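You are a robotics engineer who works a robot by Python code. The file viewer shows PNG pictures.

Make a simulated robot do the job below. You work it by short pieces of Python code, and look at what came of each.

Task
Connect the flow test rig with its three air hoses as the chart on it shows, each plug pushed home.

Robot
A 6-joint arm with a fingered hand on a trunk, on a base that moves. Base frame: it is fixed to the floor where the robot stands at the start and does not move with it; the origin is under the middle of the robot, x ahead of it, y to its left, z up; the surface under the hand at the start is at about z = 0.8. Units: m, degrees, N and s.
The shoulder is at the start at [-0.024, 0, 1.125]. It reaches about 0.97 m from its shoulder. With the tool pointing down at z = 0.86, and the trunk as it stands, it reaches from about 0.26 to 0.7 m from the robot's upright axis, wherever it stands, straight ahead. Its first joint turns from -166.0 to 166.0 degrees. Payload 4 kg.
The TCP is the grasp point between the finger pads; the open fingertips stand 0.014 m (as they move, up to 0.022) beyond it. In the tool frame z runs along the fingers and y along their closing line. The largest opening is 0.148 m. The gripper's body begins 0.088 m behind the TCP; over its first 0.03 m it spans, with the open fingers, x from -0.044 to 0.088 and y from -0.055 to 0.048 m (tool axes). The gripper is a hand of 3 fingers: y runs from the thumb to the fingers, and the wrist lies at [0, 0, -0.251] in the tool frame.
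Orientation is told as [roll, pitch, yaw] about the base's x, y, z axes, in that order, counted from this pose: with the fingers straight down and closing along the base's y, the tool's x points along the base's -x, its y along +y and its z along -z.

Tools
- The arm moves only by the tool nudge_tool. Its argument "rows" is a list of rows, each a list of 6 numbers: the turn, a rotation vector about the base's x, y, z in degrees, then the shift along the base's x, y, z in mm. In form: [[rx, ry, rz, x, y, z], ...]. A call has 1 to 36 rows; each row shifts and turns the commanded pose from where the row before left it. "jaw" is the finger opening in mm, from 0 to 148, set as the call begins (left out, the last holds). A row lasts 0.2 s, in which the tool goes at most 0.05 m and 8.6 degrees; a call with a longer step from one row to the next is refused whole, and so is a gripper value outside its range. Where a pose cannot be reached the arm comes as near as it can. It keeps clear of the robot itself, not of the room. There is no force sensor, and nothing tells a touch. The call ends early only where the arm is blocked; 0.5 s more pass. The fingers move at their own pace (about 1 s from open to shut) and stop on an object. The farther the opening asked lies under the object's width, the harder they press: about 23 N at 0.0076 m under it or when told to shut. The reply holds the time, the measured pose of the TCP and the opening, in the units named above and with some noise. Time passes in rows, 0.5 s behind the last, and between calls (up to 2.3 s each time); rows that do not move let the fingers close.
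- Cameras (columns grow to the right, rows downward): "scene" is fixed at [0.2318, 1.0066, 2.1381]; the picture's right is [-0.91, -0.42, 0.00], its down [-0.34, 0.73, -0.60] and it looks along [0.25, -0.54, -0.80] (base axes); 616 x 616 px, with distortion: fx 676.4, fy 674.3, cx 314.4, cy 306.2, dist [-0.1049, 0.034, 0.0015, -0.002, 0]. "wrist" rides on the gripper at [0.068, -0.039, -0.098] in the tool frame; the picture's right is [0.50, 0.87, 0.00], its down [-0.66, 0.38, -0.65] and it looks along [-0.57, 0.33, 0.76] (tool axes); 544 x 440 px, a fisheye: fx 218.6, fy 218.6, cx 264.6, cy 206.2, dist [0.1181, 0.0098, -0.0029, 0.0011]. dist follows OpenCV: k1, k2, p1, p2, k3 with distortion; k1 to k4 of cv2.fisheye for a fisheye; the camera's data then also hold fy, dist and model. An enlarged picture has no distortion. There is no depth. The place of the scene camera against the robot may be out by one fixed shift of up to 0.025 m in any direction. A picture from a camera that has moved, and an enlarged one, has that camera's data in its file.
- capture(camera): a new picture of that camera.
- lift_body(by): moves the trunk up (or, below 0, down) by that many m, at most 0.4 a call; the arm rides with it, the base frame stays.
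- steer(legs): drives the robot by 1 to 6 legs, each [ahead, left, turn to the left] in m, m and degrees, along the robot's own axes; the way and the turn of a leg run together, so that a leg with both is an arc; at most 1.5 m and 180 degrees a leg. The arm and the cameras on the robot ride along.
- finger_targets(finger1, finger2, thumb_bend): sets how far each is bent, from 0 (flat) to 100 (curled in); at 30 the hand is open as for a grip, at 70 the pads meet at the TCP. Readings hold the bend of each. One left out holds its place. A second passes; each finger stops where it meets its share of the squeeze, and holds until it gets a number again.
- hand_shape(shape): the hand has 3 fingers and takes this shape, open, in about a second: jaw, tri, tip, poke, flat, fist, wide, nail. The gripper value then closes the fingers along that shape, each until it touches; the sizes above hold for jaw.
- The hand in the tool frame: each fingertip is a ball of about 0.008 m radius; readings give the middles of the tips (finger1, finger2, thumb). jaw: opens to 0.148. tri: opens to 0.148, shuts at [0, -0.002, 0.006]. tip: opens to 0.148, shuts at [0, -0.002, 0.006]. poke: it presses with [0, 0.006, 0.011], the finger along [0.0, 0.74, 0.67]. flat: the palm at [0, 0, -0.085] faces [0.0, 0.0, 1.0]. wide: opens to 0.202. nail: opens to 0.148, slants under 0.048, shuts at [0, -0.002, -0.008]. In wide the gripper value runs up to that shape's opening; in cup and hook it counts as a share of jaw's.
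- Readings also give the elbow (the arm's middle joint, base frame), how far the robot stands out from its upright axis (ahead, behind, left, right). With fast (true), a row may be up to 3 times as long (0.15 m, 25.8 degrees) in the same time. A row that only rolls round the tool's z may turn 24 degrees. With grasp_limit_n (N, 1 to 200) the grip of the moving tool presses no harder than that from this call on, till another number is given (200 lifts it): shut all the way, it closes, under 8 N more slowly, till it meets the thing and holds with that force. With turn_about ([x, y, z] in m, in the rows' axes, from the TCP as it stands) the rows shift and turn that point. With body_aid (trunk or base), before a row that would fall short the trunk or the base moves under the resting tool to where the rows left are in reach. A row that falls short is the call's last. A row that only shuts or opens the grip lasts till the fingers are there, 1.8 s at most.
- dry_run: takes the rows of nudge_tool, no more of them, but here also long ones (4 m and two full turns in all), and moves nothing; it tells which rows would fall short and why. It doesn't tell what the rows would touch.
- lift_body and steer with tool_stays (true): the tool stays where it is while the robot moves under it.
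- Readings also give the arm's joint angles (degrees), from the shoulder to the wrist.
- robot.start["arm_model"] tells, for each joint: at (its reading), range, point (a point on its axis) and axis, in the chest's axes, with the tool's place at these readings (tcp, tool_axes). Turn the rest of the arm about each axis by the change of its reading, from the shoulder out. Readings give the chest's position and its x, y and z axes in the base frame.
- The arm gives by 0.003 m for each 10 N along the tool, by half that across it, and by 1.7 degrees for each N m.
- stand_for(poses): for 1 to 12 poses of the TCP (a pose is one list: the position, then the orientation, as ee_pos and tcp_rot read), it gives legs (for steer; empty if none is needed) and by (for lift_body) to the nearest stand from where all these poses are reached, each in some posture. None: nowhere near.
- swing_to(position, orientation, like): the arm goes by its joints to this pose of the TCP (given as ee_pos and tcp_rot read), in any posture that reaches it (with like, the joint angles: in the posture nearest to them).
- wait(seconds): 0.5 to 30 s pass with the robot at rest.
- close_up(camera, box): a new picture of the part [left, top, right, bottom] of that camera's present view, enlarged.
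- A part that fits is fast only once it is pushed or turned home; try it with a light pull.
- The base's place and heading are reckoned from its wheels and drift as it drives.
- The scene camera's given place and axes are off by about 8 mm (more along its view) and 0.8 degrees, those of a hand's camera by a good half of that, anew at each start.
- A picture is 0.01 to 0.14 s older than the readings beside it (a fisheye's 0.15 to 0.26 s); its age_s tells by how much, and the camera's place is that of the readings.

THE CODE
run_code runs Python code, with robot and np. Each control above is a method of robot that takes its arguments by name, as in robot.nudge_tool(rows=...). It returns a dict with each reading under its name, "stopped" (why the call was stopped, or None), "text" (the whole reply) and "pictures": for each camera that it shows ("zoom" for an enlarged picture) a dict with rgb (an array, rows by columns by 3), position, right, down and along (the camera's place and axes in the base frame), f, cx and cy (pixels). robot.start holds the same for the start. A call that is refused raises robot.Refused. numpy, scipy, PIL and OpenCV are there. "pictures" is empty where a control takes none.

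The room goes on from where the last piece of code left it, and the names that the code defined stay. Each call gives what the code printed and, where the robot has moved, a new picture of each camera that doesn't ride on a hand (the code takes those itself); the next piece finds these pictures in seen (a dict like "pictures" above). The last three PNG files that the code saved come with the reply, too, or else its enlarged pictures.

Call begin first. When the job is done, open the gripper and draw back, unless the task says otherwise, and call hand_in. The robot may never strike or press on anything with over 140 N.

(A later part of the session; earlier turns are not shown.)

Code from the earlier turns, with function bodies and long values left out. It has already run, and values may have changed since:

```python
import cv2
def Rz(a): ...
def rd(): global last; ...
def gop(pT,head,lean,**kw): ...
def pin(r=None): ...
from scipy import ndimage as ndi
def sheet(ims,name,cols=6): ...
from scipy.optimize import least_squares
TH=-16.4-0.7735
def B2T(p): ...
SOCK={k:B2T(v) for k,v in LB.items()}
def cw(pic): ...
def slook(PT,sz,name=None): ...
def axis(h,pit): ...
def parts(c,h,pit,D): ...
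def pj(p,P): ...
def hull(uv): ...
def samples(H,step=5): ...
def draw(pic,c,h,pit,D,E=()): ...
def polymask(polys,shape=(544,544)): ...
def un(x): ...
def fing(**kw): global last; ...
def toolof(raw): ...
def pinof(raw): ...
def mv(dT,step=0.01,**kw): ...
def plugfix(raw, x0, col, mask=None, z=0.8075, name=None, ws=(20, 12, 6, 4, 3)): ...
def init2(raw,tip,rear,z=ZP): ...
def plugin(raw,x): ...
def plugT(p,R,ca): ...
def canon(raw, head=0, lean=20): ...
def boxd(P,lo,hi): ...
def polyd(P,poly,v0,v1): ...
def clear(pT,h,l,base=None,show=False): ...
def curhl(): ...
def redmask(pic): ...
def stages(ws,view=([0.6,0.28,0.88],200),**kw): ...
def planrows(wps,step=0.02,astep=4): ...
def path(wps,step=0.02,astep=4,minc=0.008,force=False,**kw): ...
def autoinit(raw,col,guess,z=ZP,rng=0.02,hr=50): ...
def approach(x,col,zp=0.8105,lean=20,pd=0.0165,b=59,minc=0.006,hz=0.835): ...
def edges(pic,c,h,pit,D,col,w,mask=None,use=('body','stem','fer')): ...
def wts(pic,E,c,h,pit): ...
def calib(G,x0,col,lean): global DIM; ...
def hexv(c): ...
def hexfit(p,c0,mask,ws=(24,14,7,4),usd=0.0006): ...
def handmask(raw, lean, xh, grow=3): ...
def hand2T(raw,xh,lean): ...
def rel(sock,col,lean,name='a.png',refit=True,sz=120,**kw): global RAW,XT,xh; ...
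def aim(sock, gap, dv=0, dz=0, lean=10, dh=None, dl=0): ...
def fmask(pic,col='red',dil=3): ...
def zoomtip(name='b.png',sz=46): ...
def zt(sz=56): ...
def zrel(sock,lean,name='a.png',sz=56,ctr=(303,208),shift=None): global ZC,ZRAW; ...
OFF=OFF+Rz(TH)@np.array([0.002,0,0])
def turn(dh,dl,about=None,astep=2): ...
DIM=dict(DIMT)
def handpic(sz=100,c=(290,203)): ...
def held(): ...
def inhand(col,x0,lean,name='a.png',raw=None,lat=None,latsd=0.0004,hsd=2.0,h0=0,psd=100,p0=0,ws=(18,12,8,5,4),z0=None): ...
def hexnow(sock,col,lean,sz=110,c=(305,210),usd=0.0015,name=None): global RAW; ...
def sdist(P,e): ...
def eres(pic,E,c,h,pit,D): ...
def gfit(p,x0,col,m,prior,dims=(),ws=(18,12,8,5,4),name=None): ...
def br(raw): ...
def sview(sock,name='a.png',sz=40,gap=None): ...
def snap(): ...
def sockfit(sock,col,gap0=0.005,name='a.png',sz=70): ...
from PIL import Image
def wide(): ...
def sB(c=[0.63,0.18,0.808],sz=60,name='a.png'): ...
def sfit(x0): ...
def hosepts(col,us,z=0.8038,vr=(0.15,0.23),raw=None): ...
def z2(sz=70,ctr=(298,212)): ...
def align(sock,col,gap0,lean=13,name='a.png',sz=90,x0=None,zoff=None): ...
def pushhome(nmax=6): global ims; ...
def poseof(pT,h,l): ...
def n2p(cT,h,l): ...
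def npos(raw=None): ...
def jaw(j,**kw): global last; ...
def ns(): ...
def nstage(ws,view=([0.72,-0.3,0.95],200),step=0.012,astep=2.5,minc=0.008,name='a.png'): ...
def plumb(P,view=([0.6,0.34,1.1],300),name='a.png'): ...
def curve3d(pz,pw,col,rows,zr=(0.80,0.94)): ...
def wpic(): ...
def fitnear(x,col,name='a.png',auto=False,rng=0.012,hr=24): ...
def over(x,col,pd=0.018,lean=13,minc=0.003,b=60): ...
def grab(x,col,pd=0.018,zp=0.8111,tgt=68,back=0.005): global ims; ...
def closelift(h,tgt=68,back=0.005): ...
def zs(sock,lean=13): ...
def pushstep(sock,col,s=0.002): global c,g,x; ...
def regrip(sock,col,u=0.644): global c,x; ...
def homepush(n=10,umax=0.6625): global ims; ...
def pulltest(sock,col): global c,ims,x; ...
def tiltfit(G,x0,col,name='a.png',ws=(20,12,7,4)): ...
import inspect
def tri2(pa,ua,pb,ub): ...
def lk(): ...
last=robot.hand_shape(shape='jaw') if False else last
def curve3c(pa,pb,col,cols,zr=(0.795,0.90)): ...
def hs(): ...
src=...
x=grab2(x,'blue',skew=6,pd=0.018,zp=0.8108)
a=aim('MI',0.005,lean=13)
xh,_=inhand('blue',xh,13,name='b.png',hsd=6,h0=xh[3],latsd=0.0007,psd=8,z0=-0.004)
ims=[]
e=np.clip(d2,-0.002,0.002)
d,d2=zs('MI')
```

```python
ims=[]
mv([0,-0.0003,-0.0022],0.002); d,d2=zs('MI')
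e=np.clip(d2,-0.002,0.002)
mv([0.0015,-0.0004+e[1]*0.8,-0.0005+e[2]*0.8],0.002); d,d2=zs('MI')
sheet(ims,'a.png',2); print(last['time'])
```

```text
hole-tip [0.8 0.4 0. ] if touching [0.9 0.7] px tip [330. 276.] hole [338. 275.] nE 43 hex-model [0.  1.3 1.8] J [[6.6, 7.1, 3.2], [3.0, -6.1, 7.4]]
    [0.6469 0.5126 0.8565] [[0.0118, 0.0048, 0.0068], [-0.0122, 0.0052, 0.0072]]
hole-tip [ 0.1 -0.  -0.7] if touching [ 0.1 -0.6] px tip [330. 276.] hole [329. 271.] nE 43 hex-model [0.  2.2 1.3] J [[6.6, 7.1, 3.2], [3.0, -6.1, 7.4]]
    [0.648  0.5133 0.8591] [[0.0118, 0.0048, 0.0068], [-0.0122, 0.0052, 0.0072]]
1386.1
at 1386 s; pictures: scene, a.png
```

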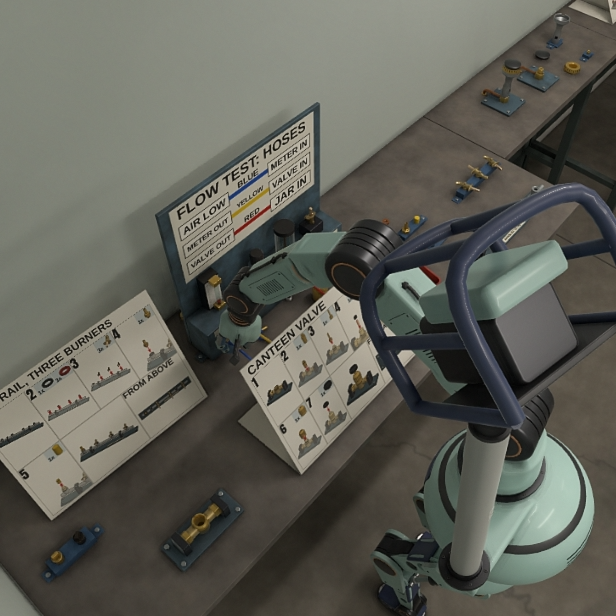

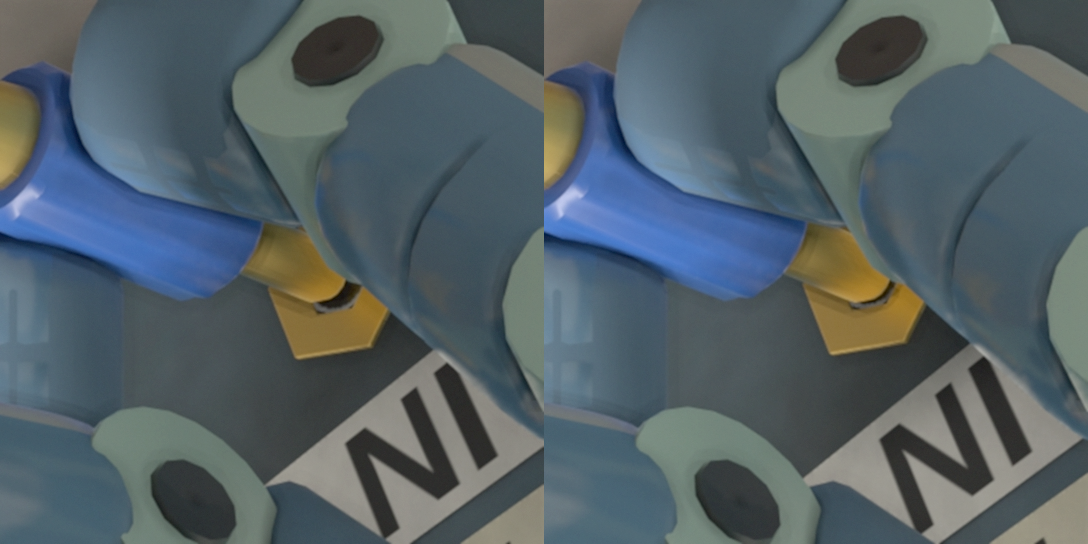

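```python
ims=[]
mv([0.002,-0.0005,-0.001],0.002); d,d2=zs('MI')
mv([0.002,0,0],0.002); d,d2=zs('MI')
x,c,im=align('MI','blue',0.012,name='b.png'); g=c[0]-x[0]
sheet(ims,'a.png',2); print(last['time'])
```

```text
hole-tip [-2.7  0.6  0.9] if touching [-0.9 -1.4] px tip [330. 276.] hole [319. 271.] nE 48 hex-model [0.  1.5 2.1] J [[6.8, 7.2, 3.2], [3.1, -6.2, 7.5]]
    [0.6501 0.513  0.8574] [[0.0118, 0.0048, 0.0068], [-0.0122, 0.0052, 0.0072]]
hole-tip [-4.7  0.2  1.5] if touching [-2.4 -2.6] px tip [330. 276.] hole [304. 271.] nE 48 hex-model [-0.   1.4  0.2] J [[6.9, 7.2, 3.1], [3.1, -6.3, 7.6]]
    [0.652  0.5127 0.8554] [[0.0118, 0.0048, 0.0068], [-0.0122, 0.0052, 0.0072]]
MI gap 11.1 h,p [1.3 0.6] {'body': 15, 'stem': 0, 'fer': 21} [ 0.5 -0.6 -0.3  0. ] hex [-0.1  1.4  0.3] 34 mid-hole [-27.3  -0.1   3.2]
1388.6
at 1389 s; pictures: scene, b.png, a.png
```

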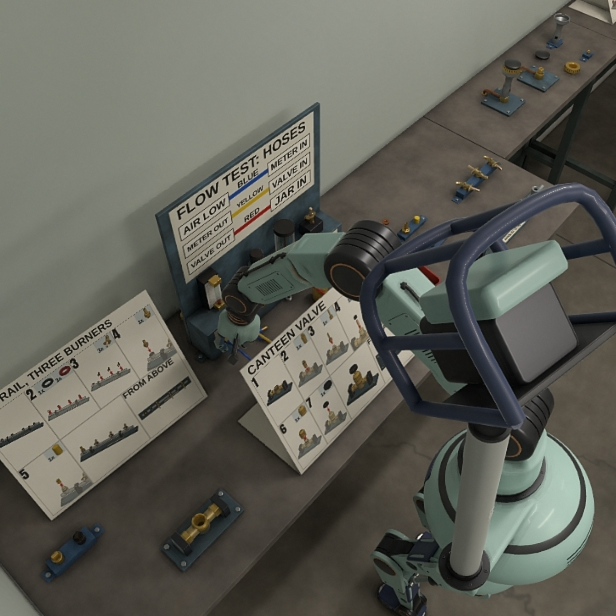

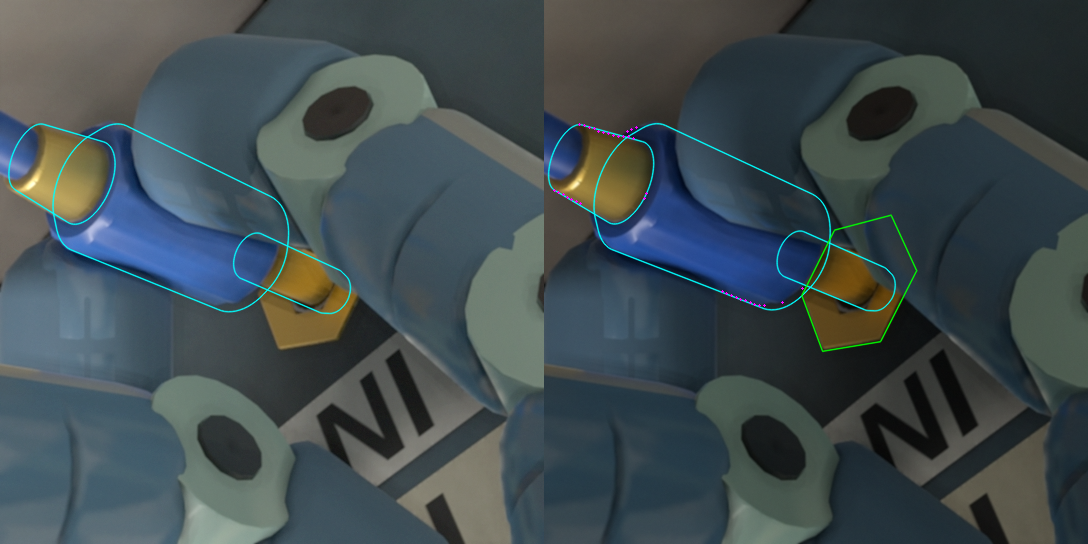

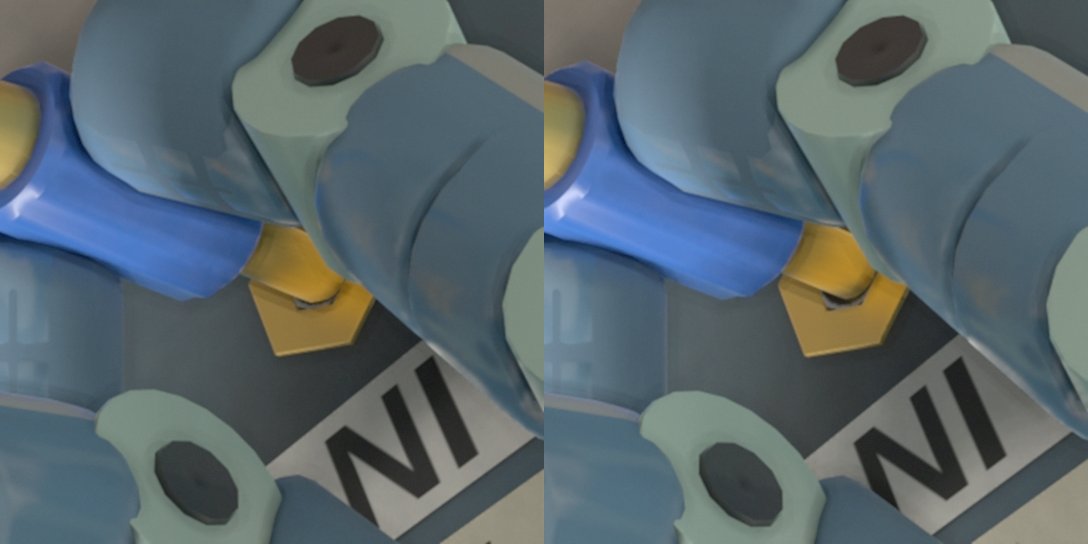

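```python
ims=[]
pushstep('MI','blue',0.002)
turn(-3,3,about=[0,0.009,0.008]); pushstep('MI','blue',0.002)
print(clear(pin(),*curhl()))
if g>0.0058:
    turn(-2,2,about=[0,0.009,0.008]); pushstep('MI','blue',0.002)
print(clear(pin(),*curhl()),curhl(),last['time']); sheet(ims,'a.png',3)
```

```text
[0.6526 0.5132 0.8562] [[0.0118, 0.0048, 0.0068], [-0.0122, 0.0052, 0.0072]]
MI gap 10.1 h,p [ 1.3 -0.2] {'body': 15, 'stem': 0, 'fer': 22} [ 0.4 -0.5 -0.3 -0. ] hex [0.1 2.8 1.1] 31 mid-hole [-26.2  -0.2   3.8]
[0.6547 0.5148 0.8566] [[0.0126, 0.0039, 0.0066], [-0.0121, 0.0044, 0.006]]
MI gap 10.3 h,p [-2.9 -3.4] {'body': 18, 'stem': 0, 'fer': 24} [ 0.5 -0.7 -0.6 -0.2] hex [-0.   1.4 -0.2] 25 mid-hole [-25.9   2.    5.8]
(np.float64(0.007), np.float64(0.551539673988809), (np.float64(0.007), 'k2', 'block'))
[0.6568 0.5146 0.8573] [[0.0126, 0.0039, 0.0066], [-0.0113, 0.0042, 0.0062]]
MI gap 10.4 h,p [-3.5 -1.6] {'body': 19, 'stem': 0, 'fer': 24} [ 0.5 -0.7 -0.3 -0.1] hex [-0.1  0.9  0.1] 27 mid-hole [-25.1   2.    4.3]
(np.float64(0.008), np.float64(0.5441734979542352), (np.float64(0.008), 'tt', 'block')) (np.float64(1.8670947019842796), np.float64(18.100025770062626)) 1395.3
at 1395 s; pictures: scene, a.png
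```

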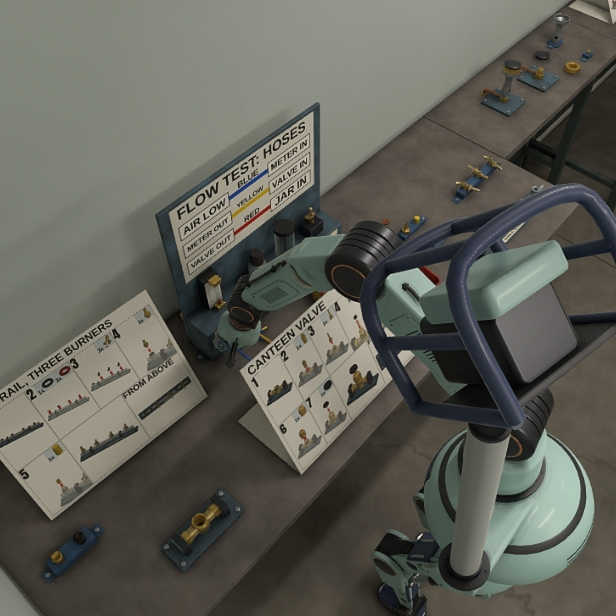

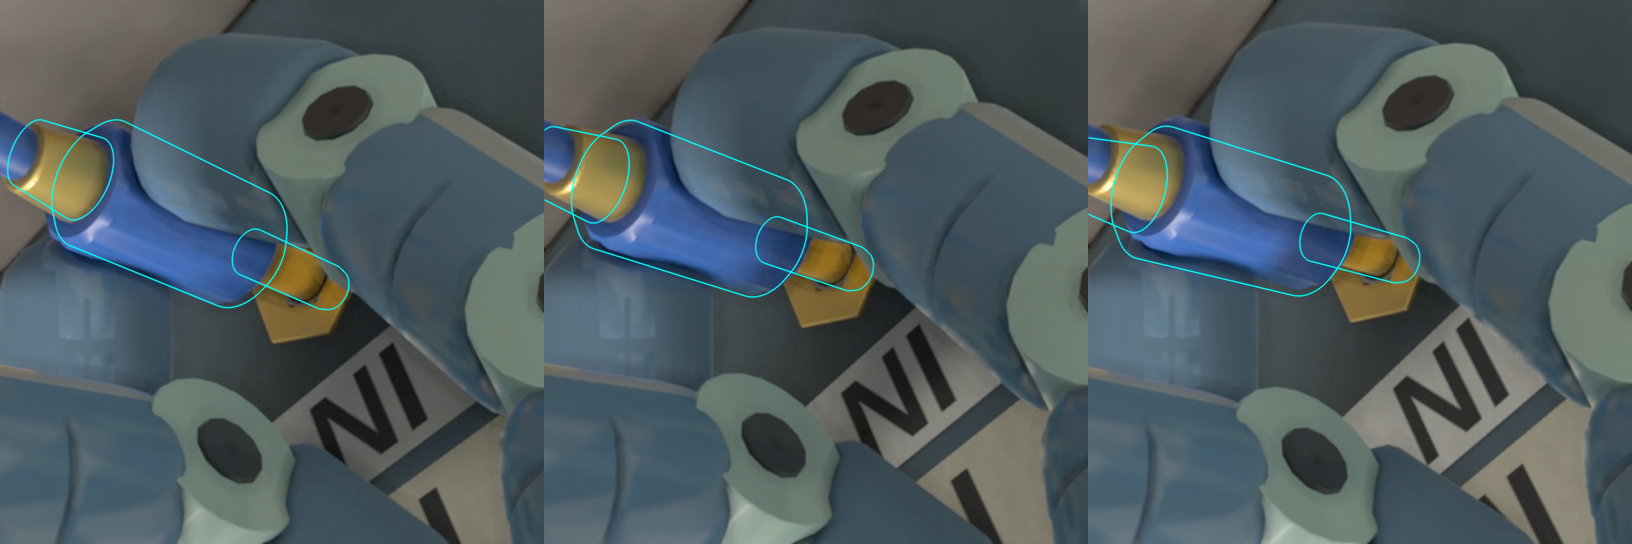

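```python
ims=[]
mv([-0.0003,-0.002,-0.0008],0.001); print(pin(),last['fingertips'][:2]); x,c,im=align('MI','blue',g,name=None); ims.append(im[:,:544]); g=c[0]-x[0]
pushstep('MI','blue',0.002)
print(clear(pin(),*curhl()),curhl(),last['time']); sheet(ims,'a.png',2)
```

```text
[0.6566 0.5121 0.8549] [[0.0123, 0.0033, 0.0068], [-0.0113, 0.0042, 0.0062]]
MI gap 6.9 h,p [3.8 5.1] {'body': 11, 'stem': 0, 'fer': 24} [ 0.4 -0.3 -0.2  0.3] hex [0.2 1.7 0.9] 29 mid-hole [-23.4  -1.2   2.1]
[0.6592 0.5129 0.8568] [[0.0117, 0.0032, 0.007], [-0.0101, 0.0028, 0.0047]]
MI gap 7.8 h,p [0.3 3.1] {'body': 6, 'stem': 0, 'fer': 32} [ 0.4 -0.4 -0.5  0.2] hex [0.1 1.5 1.5] 24 mid-hole [-23.1   0.4   4.5]
(np.float64(0.006), np.float64(0.5462361509647834), (np.float64(0.006), 'tt', 'block')) (np.float64(1.8670947019842796), np.float64(18.100025770062626)) 1398.2
at 1398 s; pictures: scene, a.png
```

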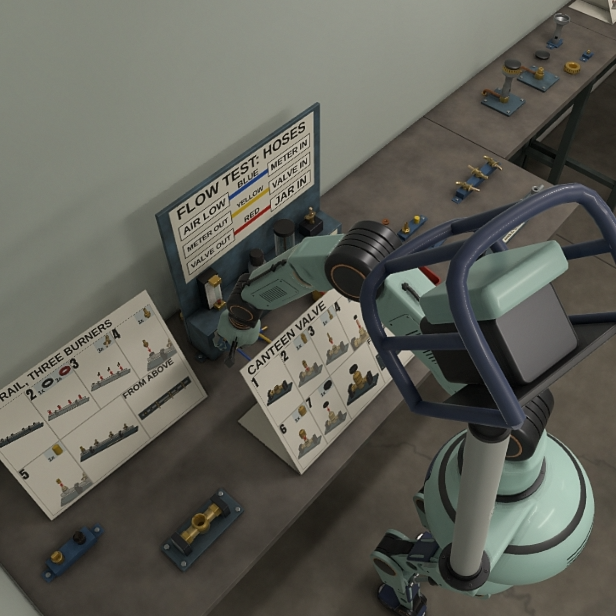

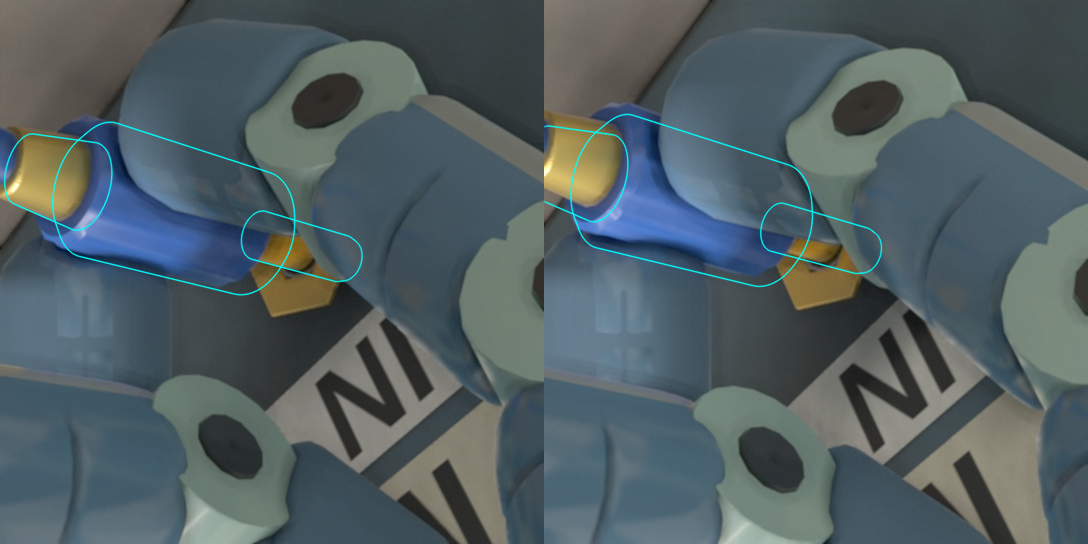

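```python
raw=handpic(100,(285,203)); p=cw(raw); sock='MI'; col='blue'
hm=ndi.binary_dilation(fmask(raw,col,0)&handmask(raw,18,None,4),iterations=6)
pm=np.zeros(hm.shape,np.uint8)
for v in parts(SOCK[sock]-[0.0105,0,0],0,0,{k:v*1.2 for k,v in DIM.items()}).values(): cv2.fillConvexPoly(pm,hull(pj(p,v)).astype(np.int32),1)
c,E=hexfit(p,SOCK[sock]+[0,0.0015,0.001],hm|(pm>0),usd=0.001); print((c-SOCK[sock])*1000,len(E))
hx=np.zeros(hm.shape,np.uint8); cv2.fillConvexPoly(hx,np.round(pj(p,hexv(c))).astype(np.int32),1)
def prior(x):
    a=axis(x[3],x[4]); q=x[:3]+a*(c[0]-x[0])/a[0]
    return [(q[1]-c[1])/0.0004,(q[2]-c[2])/0.0004,x[3]/8,x[4]/15]
o=[]
for g0 in (0.0115,0.0095):
    x,im,n,pr=gfit(p,[*(c-[g0,0,0]),0,0],col,hm|(hx>0),prior,ws=(18,10,6,4)); print('gap',(c[0]-x[0])*1000,x[3:5],n,pr)
    cv2.polylines(im,[np.round(pj(p,hexv(c))*16).astype(np.int32)],True,(0,255,0),1,cv2.LINE_AA,4); o.append(im)
sheet([br(raw)]+o,'a.png',3); print(raw['read']['fingertips'])
Image.fromarray(br(slook([0.66,0.51,0.85],60))).save('b.png')
```

```text
[-0.0896  1.6071  1.615 ] 28
gap 7.257446485208097 [0.8462 4.2401] {'body': 4, 'stem': 0, 'fer': 36} [ 0.1306 -0.2089  0.1058  0.2827]
gap 7.255752302321006 [0.8494 4.2427] {'body': 4, 'stem': 0, 'fer': 36} [ 0.1318 -0.2102  0.1062  0.2828]
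Traceback (most recent call last):
  File "code238", line 14, in <module>
    sheet([br(raw)]+o,'a.png',3); print(raw['read']['fingertips'])
                                        ~~~~~~~~~~~^^^^^^^^^^^^^^
KeyError: 'fingertips'
at 1398 s; pictures: a.png
```

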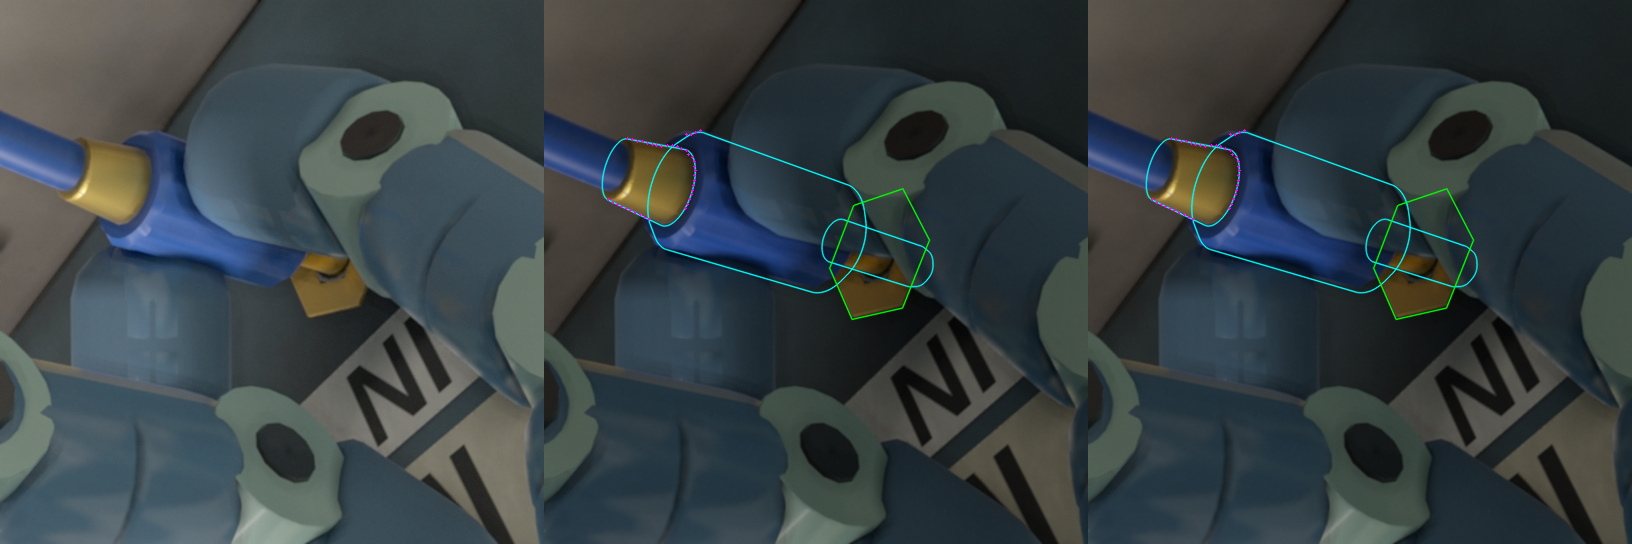

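```python
o=[]
hm2=ndi.binary_dilation(fmask(raw,col,0)&handmask(raw,18,None,4),iterations=3)
for x0 in ([*(c-[0.0105,0,0]),-3,-3],[*(c-[0.0105,0,0]),2,3]):
    x,im,n,pr=gfit(p,x0,col,hm2,prior,ws=(18,10,6,4)); print('gap',(c[0]-x[0])*1000,x[3:5],n,pr); o.append(im)
sheet(o,'a.png',2)
Image.fromarray(br(slook([0.66,0.51,0.85],60))).save('b.png')
```

```text
gap 7.38604221349437 [0.6978 3.8914] {'body': 7, 'stem': 0, 'fer': 38} [ 0.2301 -0.3268  0.0872  0.2594]
gap 7.383431147333308 [0.7046 3.8985] {'body': 7, 'stem': 0, 'fer': 38} [ 0.2321 -0.3282  0.0881  0.2599]
at 1398 s; pictures: a.png, b.png
```

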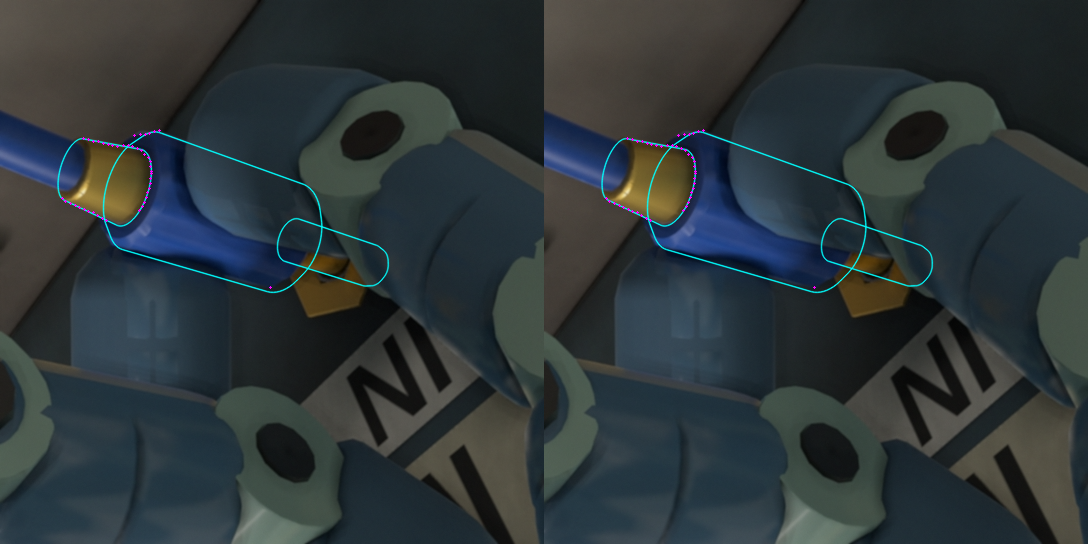

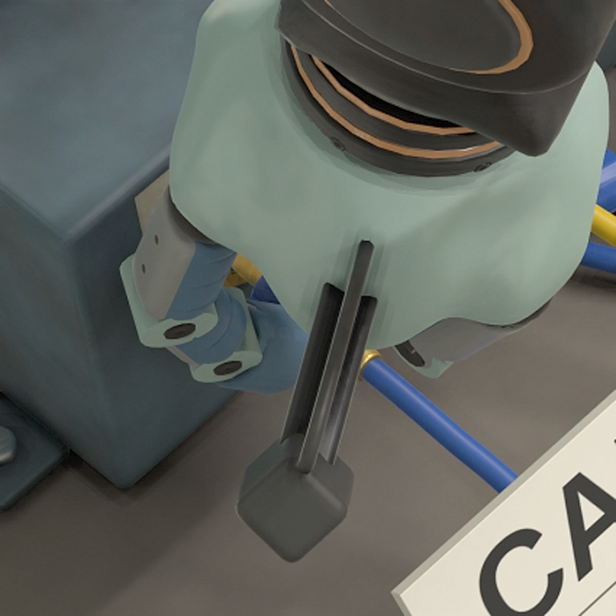

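```python
m3=np.ones(hm.shape,bool); m3[256:300,232:312]=False; m3[120:232,50:175]=False
o=[]
for x0 in ([*(c-[0.0105,0,0]),-3,-3],[*(c-[0.009,0,0]),2,3]):
    x,im,n,pr=gfit(p,x0,col,m3,prior,ws=(14,10,6,4,3)); print('gap',(c[0]-x[0])*1000,x[3:5],n,pr); o.append(cv2.resize(np.clip(im[100:340,40:400].astype(int)*1.5,0,255).astype(np.uint8),None,fx=2.2,fy=2.2))
sheet(o,'a.png',2)
P,R=toolof(raw); f=np.array(last['fingertips'])
for k in (0,1): print((B2T(P+R@f[k])-c)*1000)
```

```text
gap 7.325295174162916 [0.7854 4.0726] {'body': 7, 'stem': 0, 'fer': 43} [ 0.216  -0.3308  0.0982  0.2715]
gap 7.3252917423332065 [0.7854 4.0727] {'body': 7, 'stem': 0, 'fer': 43} [ 0.216  -0.3307  0.0982  0.2715]
[-25.5971  11.1596   2.3468]
[-26.0206 -10.6559   4.4904]
at 1398 s; pictures: a.png
```

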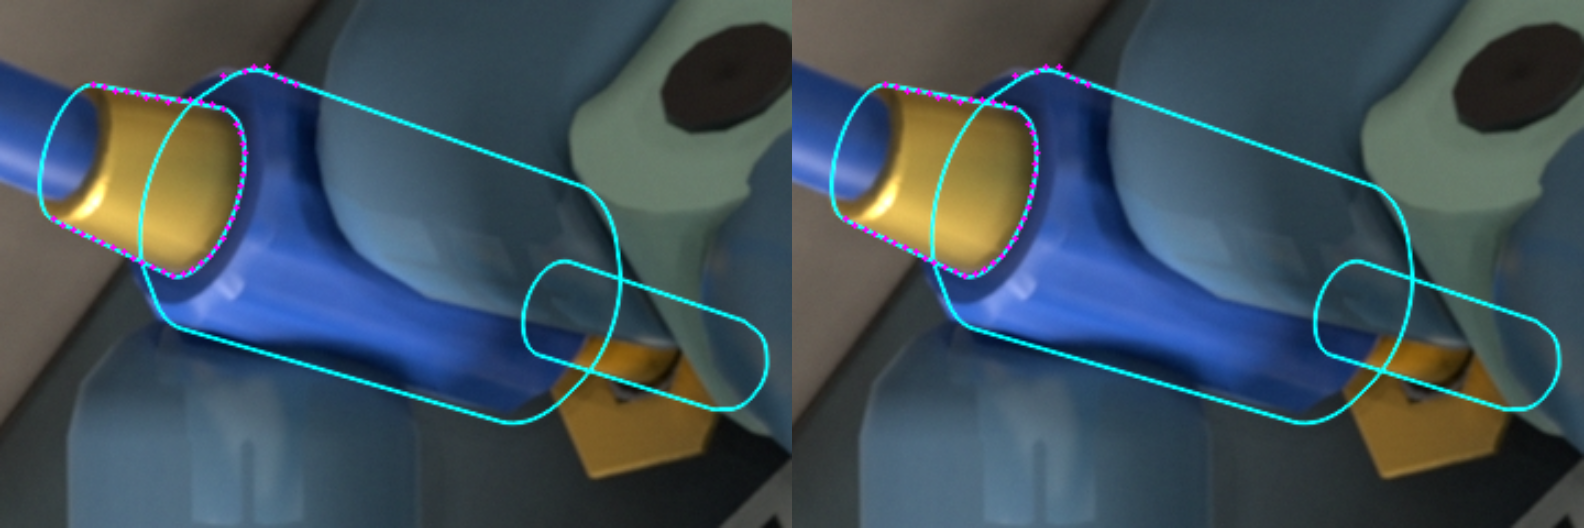

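```python
pts=[(585,340),(572,365),(555,390),(535,402),(512,412),(470,405),(430,393),(133,270),(140,295),(158,316),(185,90),(205,75),(230,67)]
Em=[('body',np.array([40+a/2.2,100+b/2.2]),None) for a,b in pts]*3+[e for e in edges(p,x[:3],x[3],x[4],DIM,col,3,m3) if e[0]=='fer']
s=least_squares(lambda y:np.r_[eres(p,Em,y[:3],y[3],y[4],DIM)/1.5,prior(y)],x[:5],x_scale=[.001]*3+[1,1]); y=s.x
print('gap',(c[0]-y[0])*1000,y[3:5],np.abs(s.fun).mean(),prior(y))
im=draw(dict(p,rgb=br(raw)),y[:3],y[3],y[4],DIM); Image.fromarray(cv2.resize(im[100:340,40:400],None,fx=2.2,fy=2.2)).save('a.png')
```

```text
gap 8.91290252698873 [-1.2973 -0.011 ] 0.5519593096366842 [np.float64(0.23811777080939844), np.float64(-2.2687800346618547), np.float64(-0.16216029330802517), np.float64(-0.0007312908052297034)]
at 1398 s; pictures: a.png
```

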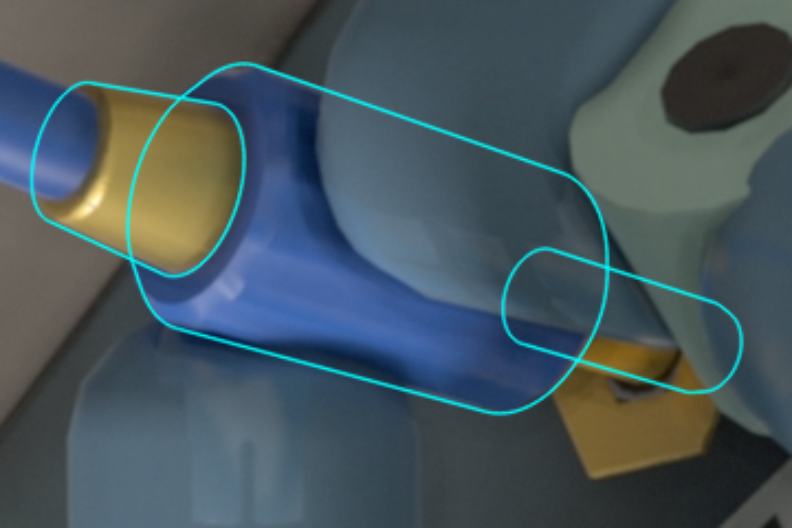

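```python
OFF=OFF+Rz(TH)@np.array([0,0.0015,0])
ims=[]
mv([-0.0015,0,-0.001],0.001)
fing(finger1=65,finger2=65); snap()
fing(finger1=61,finger2=61); snap()
path([[0.641,SOCK['MI'][1],0.8505,0,15]],step=0.004,astep=2,minc=0.002)
gop([0.641,SOCK['MI'][1],0.850],0,15,step=0.002); rd()
x,c=sockfit('MI','blue',0.009,sz=100); G=handpic(); print(pin(),pinof(G)); sheet(ims,'b.png',2)
```

```text
fing [65.0, 65.0, 100.0] [[0.0153, 0.0081, 0.0056], [-0.0146, 0.0078, 0.0058]] None
[0.6588 0.5109 0.854 ] [ 1.8 18. ] [[0.0153, 0.0081, 0.0056], [-0.0146, 0.0078, 0.0058]]
fing [61.0, 61.0, 100.0] [[0.0214, 0.0121, 0.0058], [-0.0199, 0.0127, 0.0057]] None
[0.6587 0.5109 0.854 ] [ 1.8 18. ] [[0.0214, 0.0121, 0.0058], [-0.0199, 0.0127, 0.0057]]
path rows 5 min clear (np.float64(0.009), 'tt', 'block') [ 0.6551  0.5109  0.8533  1.4137 17.4   ] max reach 0.545
at [0.6397 0.5121 0.852 ] [ 0.4 15. ] [-9.3, 39.9, 0.0, 95.6, -10.3, 22.5, 20.0] [[0.0214, 0.0121, 0.0058], [-0.0199, 0.0127, 0.0057]]
MI gap mm 8.8 h,p [-0.7  3.4] {'body': 22, 'stem': 20, 'fer': 43} [ 0.3 -0.6 -0.2  1.1] hex [-0.5 -0.2  1.3] 43
[0.641  0.5114 0.8501] [0.6415 0.5104 0.8498]
at 1405 s; pictures: scene, a.png, b.png
```

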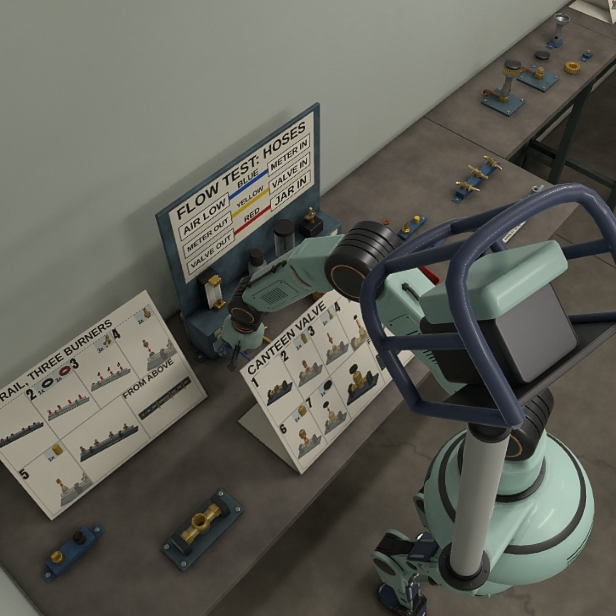

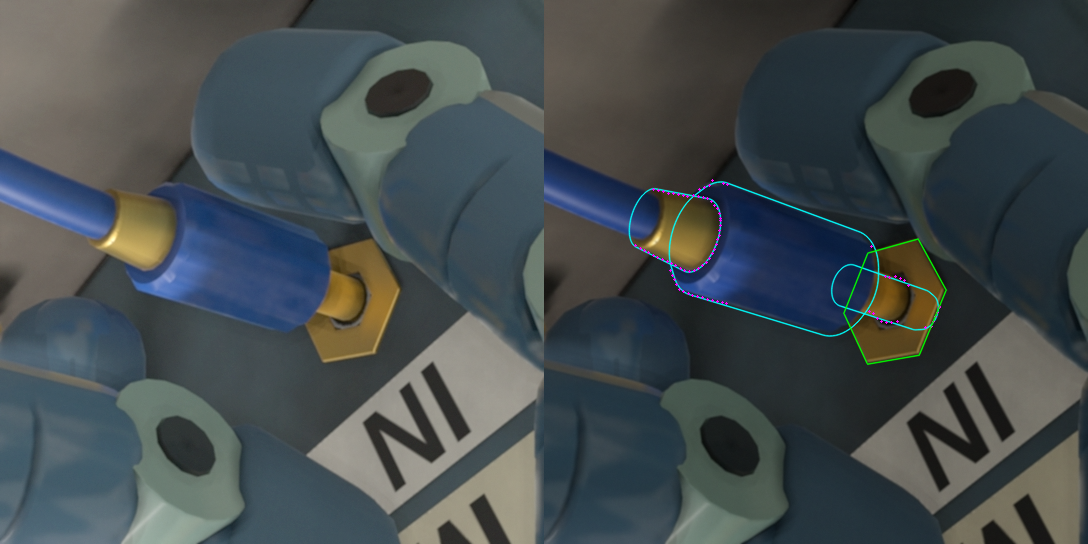

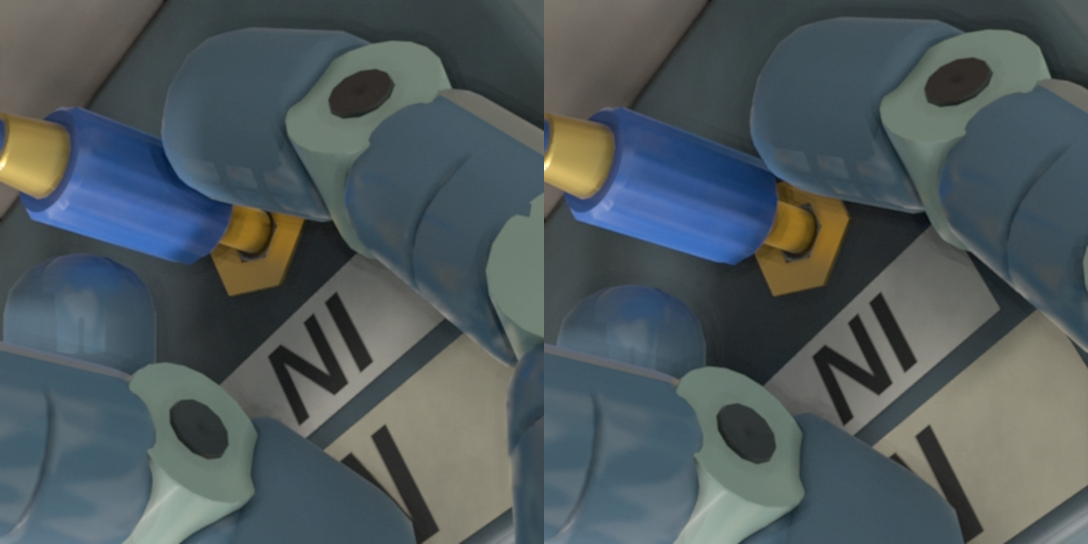

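```python
ims=[]
fing(finger1=64,finger2=64); fing(finger1=70,finger2=70); rd(); snap()
mv([0.001,0,0.0015],0.001); snap()
for i in range(4):
    mv([0.002,0,0],0.002); snap()
    f=np.array(last['fingertips'])
    if f[0,0]-f[1,0]>0.0235 or last['stopped']: print('spread'); break
sheet(ims,'a.png',3)
```

```text
fing [64.0, 64.0, 100.0] [[0.0158, 0.0092, 0.0062], [-0.0166, 0.0106, 0.0057]] None
fing [68.0, 68.0, 100.0] [[0.0105, 0.0039, 0.0077], [-0.0096, 0.0043, 0.0078]] None
[0.6414 0.5114 0.85  ] [-0.1 15.1] [[0.0105, 0.0039, 0.0077], [-0.0096, 0.0043, 0.0078]]
[0.6432 0.5107 0.8501] [-0.1 15. ] [[0.0098, 0.003, 0.0072], [-0.0096, 0.0043, 0.0078]]
[0.6439 0.5113 0.8504] [-0.1 15. ] [[0.0098, 0.003, 0.0072], [-0.0088, 0.0033, 0.0066]]
[0.6461 0.5107 0.8502] [-0.1 14.9] [[0.0103, 0.0013, 0.0071], [-0.009, 0.0016, 0.0073]]
[0.6469 0.5117 0.8511] [-0.1 14.9] [[0.0103, 0.0013, 0.0071], [-0.0085, 0.0016, 0.0067]]
[0.6505 0.5103 0.8512] [-0.1 14.9] [[0.0103, 0.0013, 0.0071], [-0.0085, 0.0016, 0.0067]]
at 1413 s; pictures: scene, a.png
```

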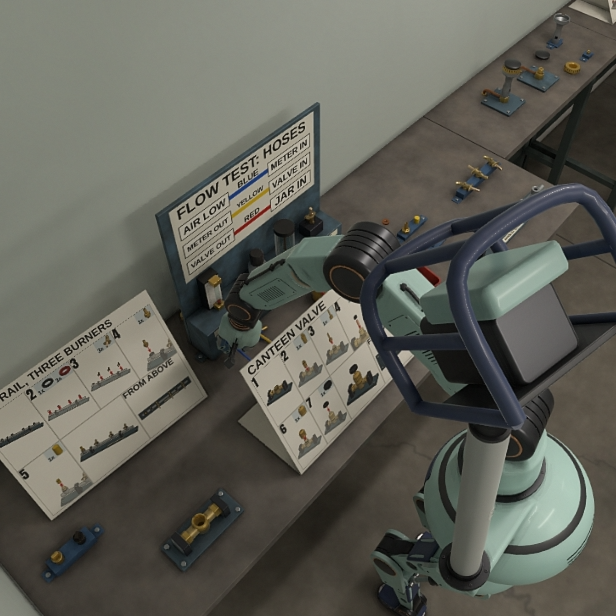

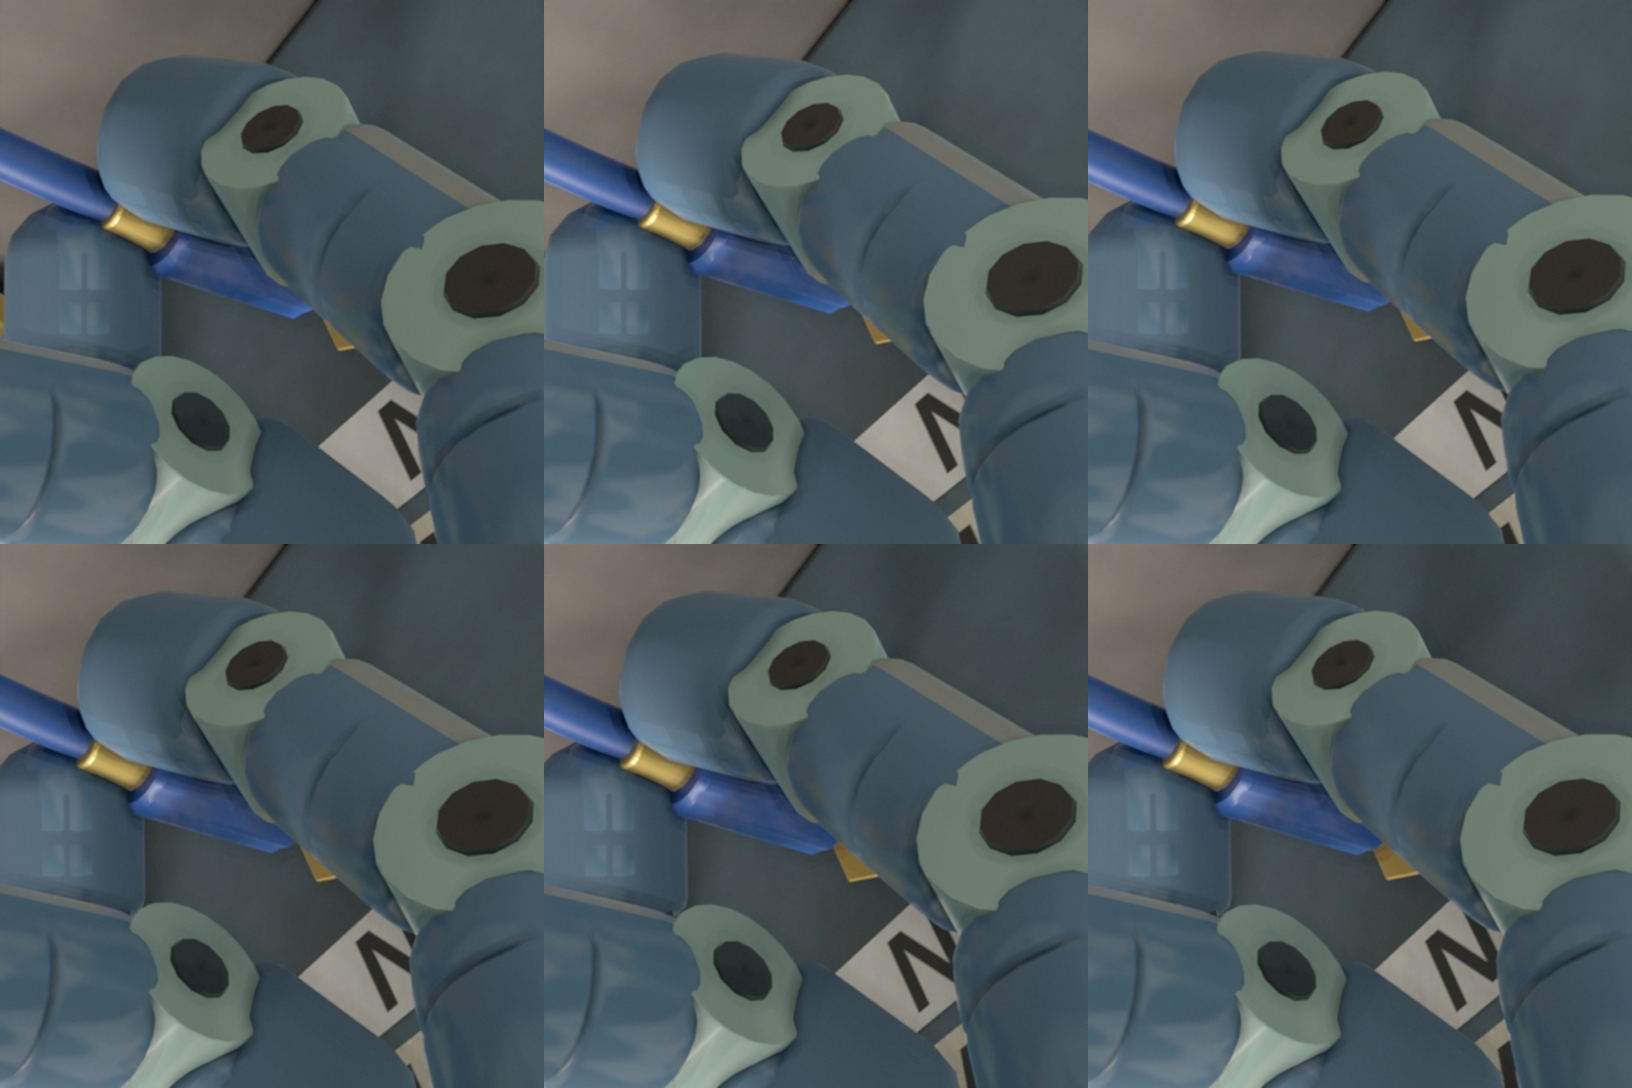

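```python
homepush(7)
```

```text
[0.6506 0.5102 0.8501] [-0.1 14.7] [[0.0103, 0.0013, 0.0071], [-0.0085, 0.0016, 0.0067]]
[0.6513 0.5111 0.8502] [-0.1 14.7] [[0.0099, 0.0027, 0.0063], [-0.0094, 0.004, 0.0065]]
[0.6533 0.5106 0.8504] [-0.1 14.9] [[0.0093, -0.0004, 0.0055], [-0.0098, 0.0007, 0.0058]]
[0.6538 0.5103 0.8505] [-0.1 14.8] [[0.0093, -0.0004, 0.0055], [-0.0098, 0.0007, 0.0058]]
[0.656  0.5111 0.851 ] [-0.1 14.7] [[0.0089, -0.0006, 0.0066], [-0.0099, 0.0, 0.0065]]
[0.6573 0.5099 0.85  ] [-0.1 14.8] [[0.0089, -0.0006, 0.0066], [-0.0096, -0.0011, 0.0062]]
[0.6599 0.5109 0.8495] [-0.1 14.7] [[0.0089, -0.0006, 0.0066], [-0.0096, -0.0011, 0.0062]]
at 1419 s; pictures: scene, a.png
```

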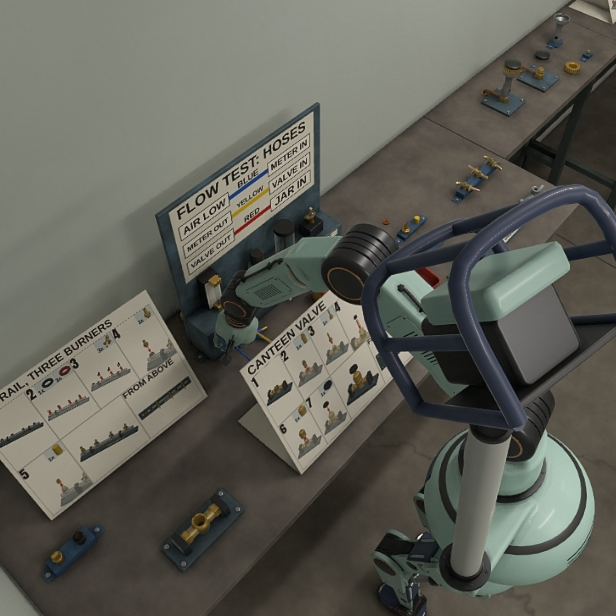

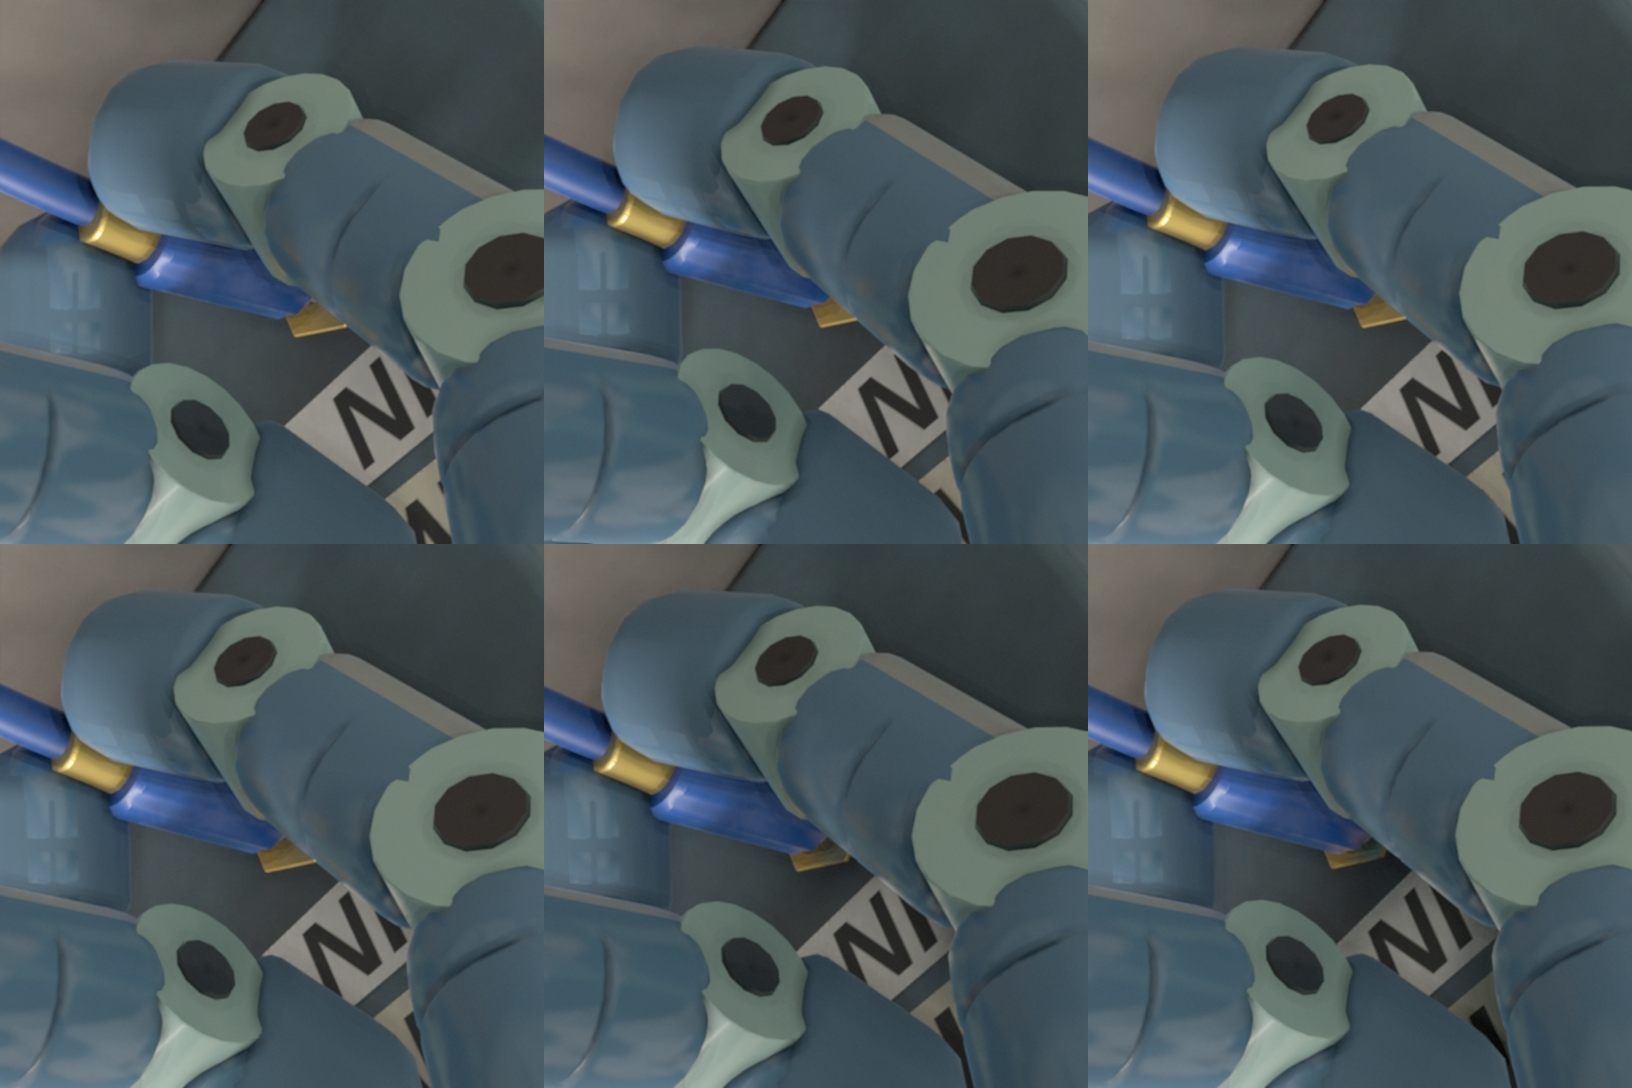

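```python
print(clear(pin(),*curhl()))
mv([0.0015,0,0],0.002); snap()
pulltest('MI','blue')
```

```text
(np.float64(0.002), np.float64(0.5624136558522398), (np.float64(0.002), 'tt', 'block'))
[0.6602 0.511  0.8493] [-0.1 14.7] [[0.0089, -0.0006, 0.0066], [-0.0096, -0.0011, 0.0062]]
[0.6505 0.5124 0.8508] [-0.1 15.1] [[0.0084, 0.007, 0.0086], [-0.0109, 0.007, 0.0075]]
[0.6493 0.5117 0.8517] [-0.  15.1] [[0.0087, 0.0078, 0.0079], [-0.01, 0.0093, 0.008]]
fing [60.0, 60.0, 100.0] [[0.0232, 0.0134, 0.0051], [-0.0226, 0.0135, 0.0058]] None
MI gap mm -0.5 h,p [-0.4 -0.4] {'body': 66, 'stem': 0, 'fer': 42} [-0.2 -0.8 -0.1 -0.1] hex [-0.2  0.5  0.4] 33
at 1426 s; pictures: scene, b.png, a.png
```

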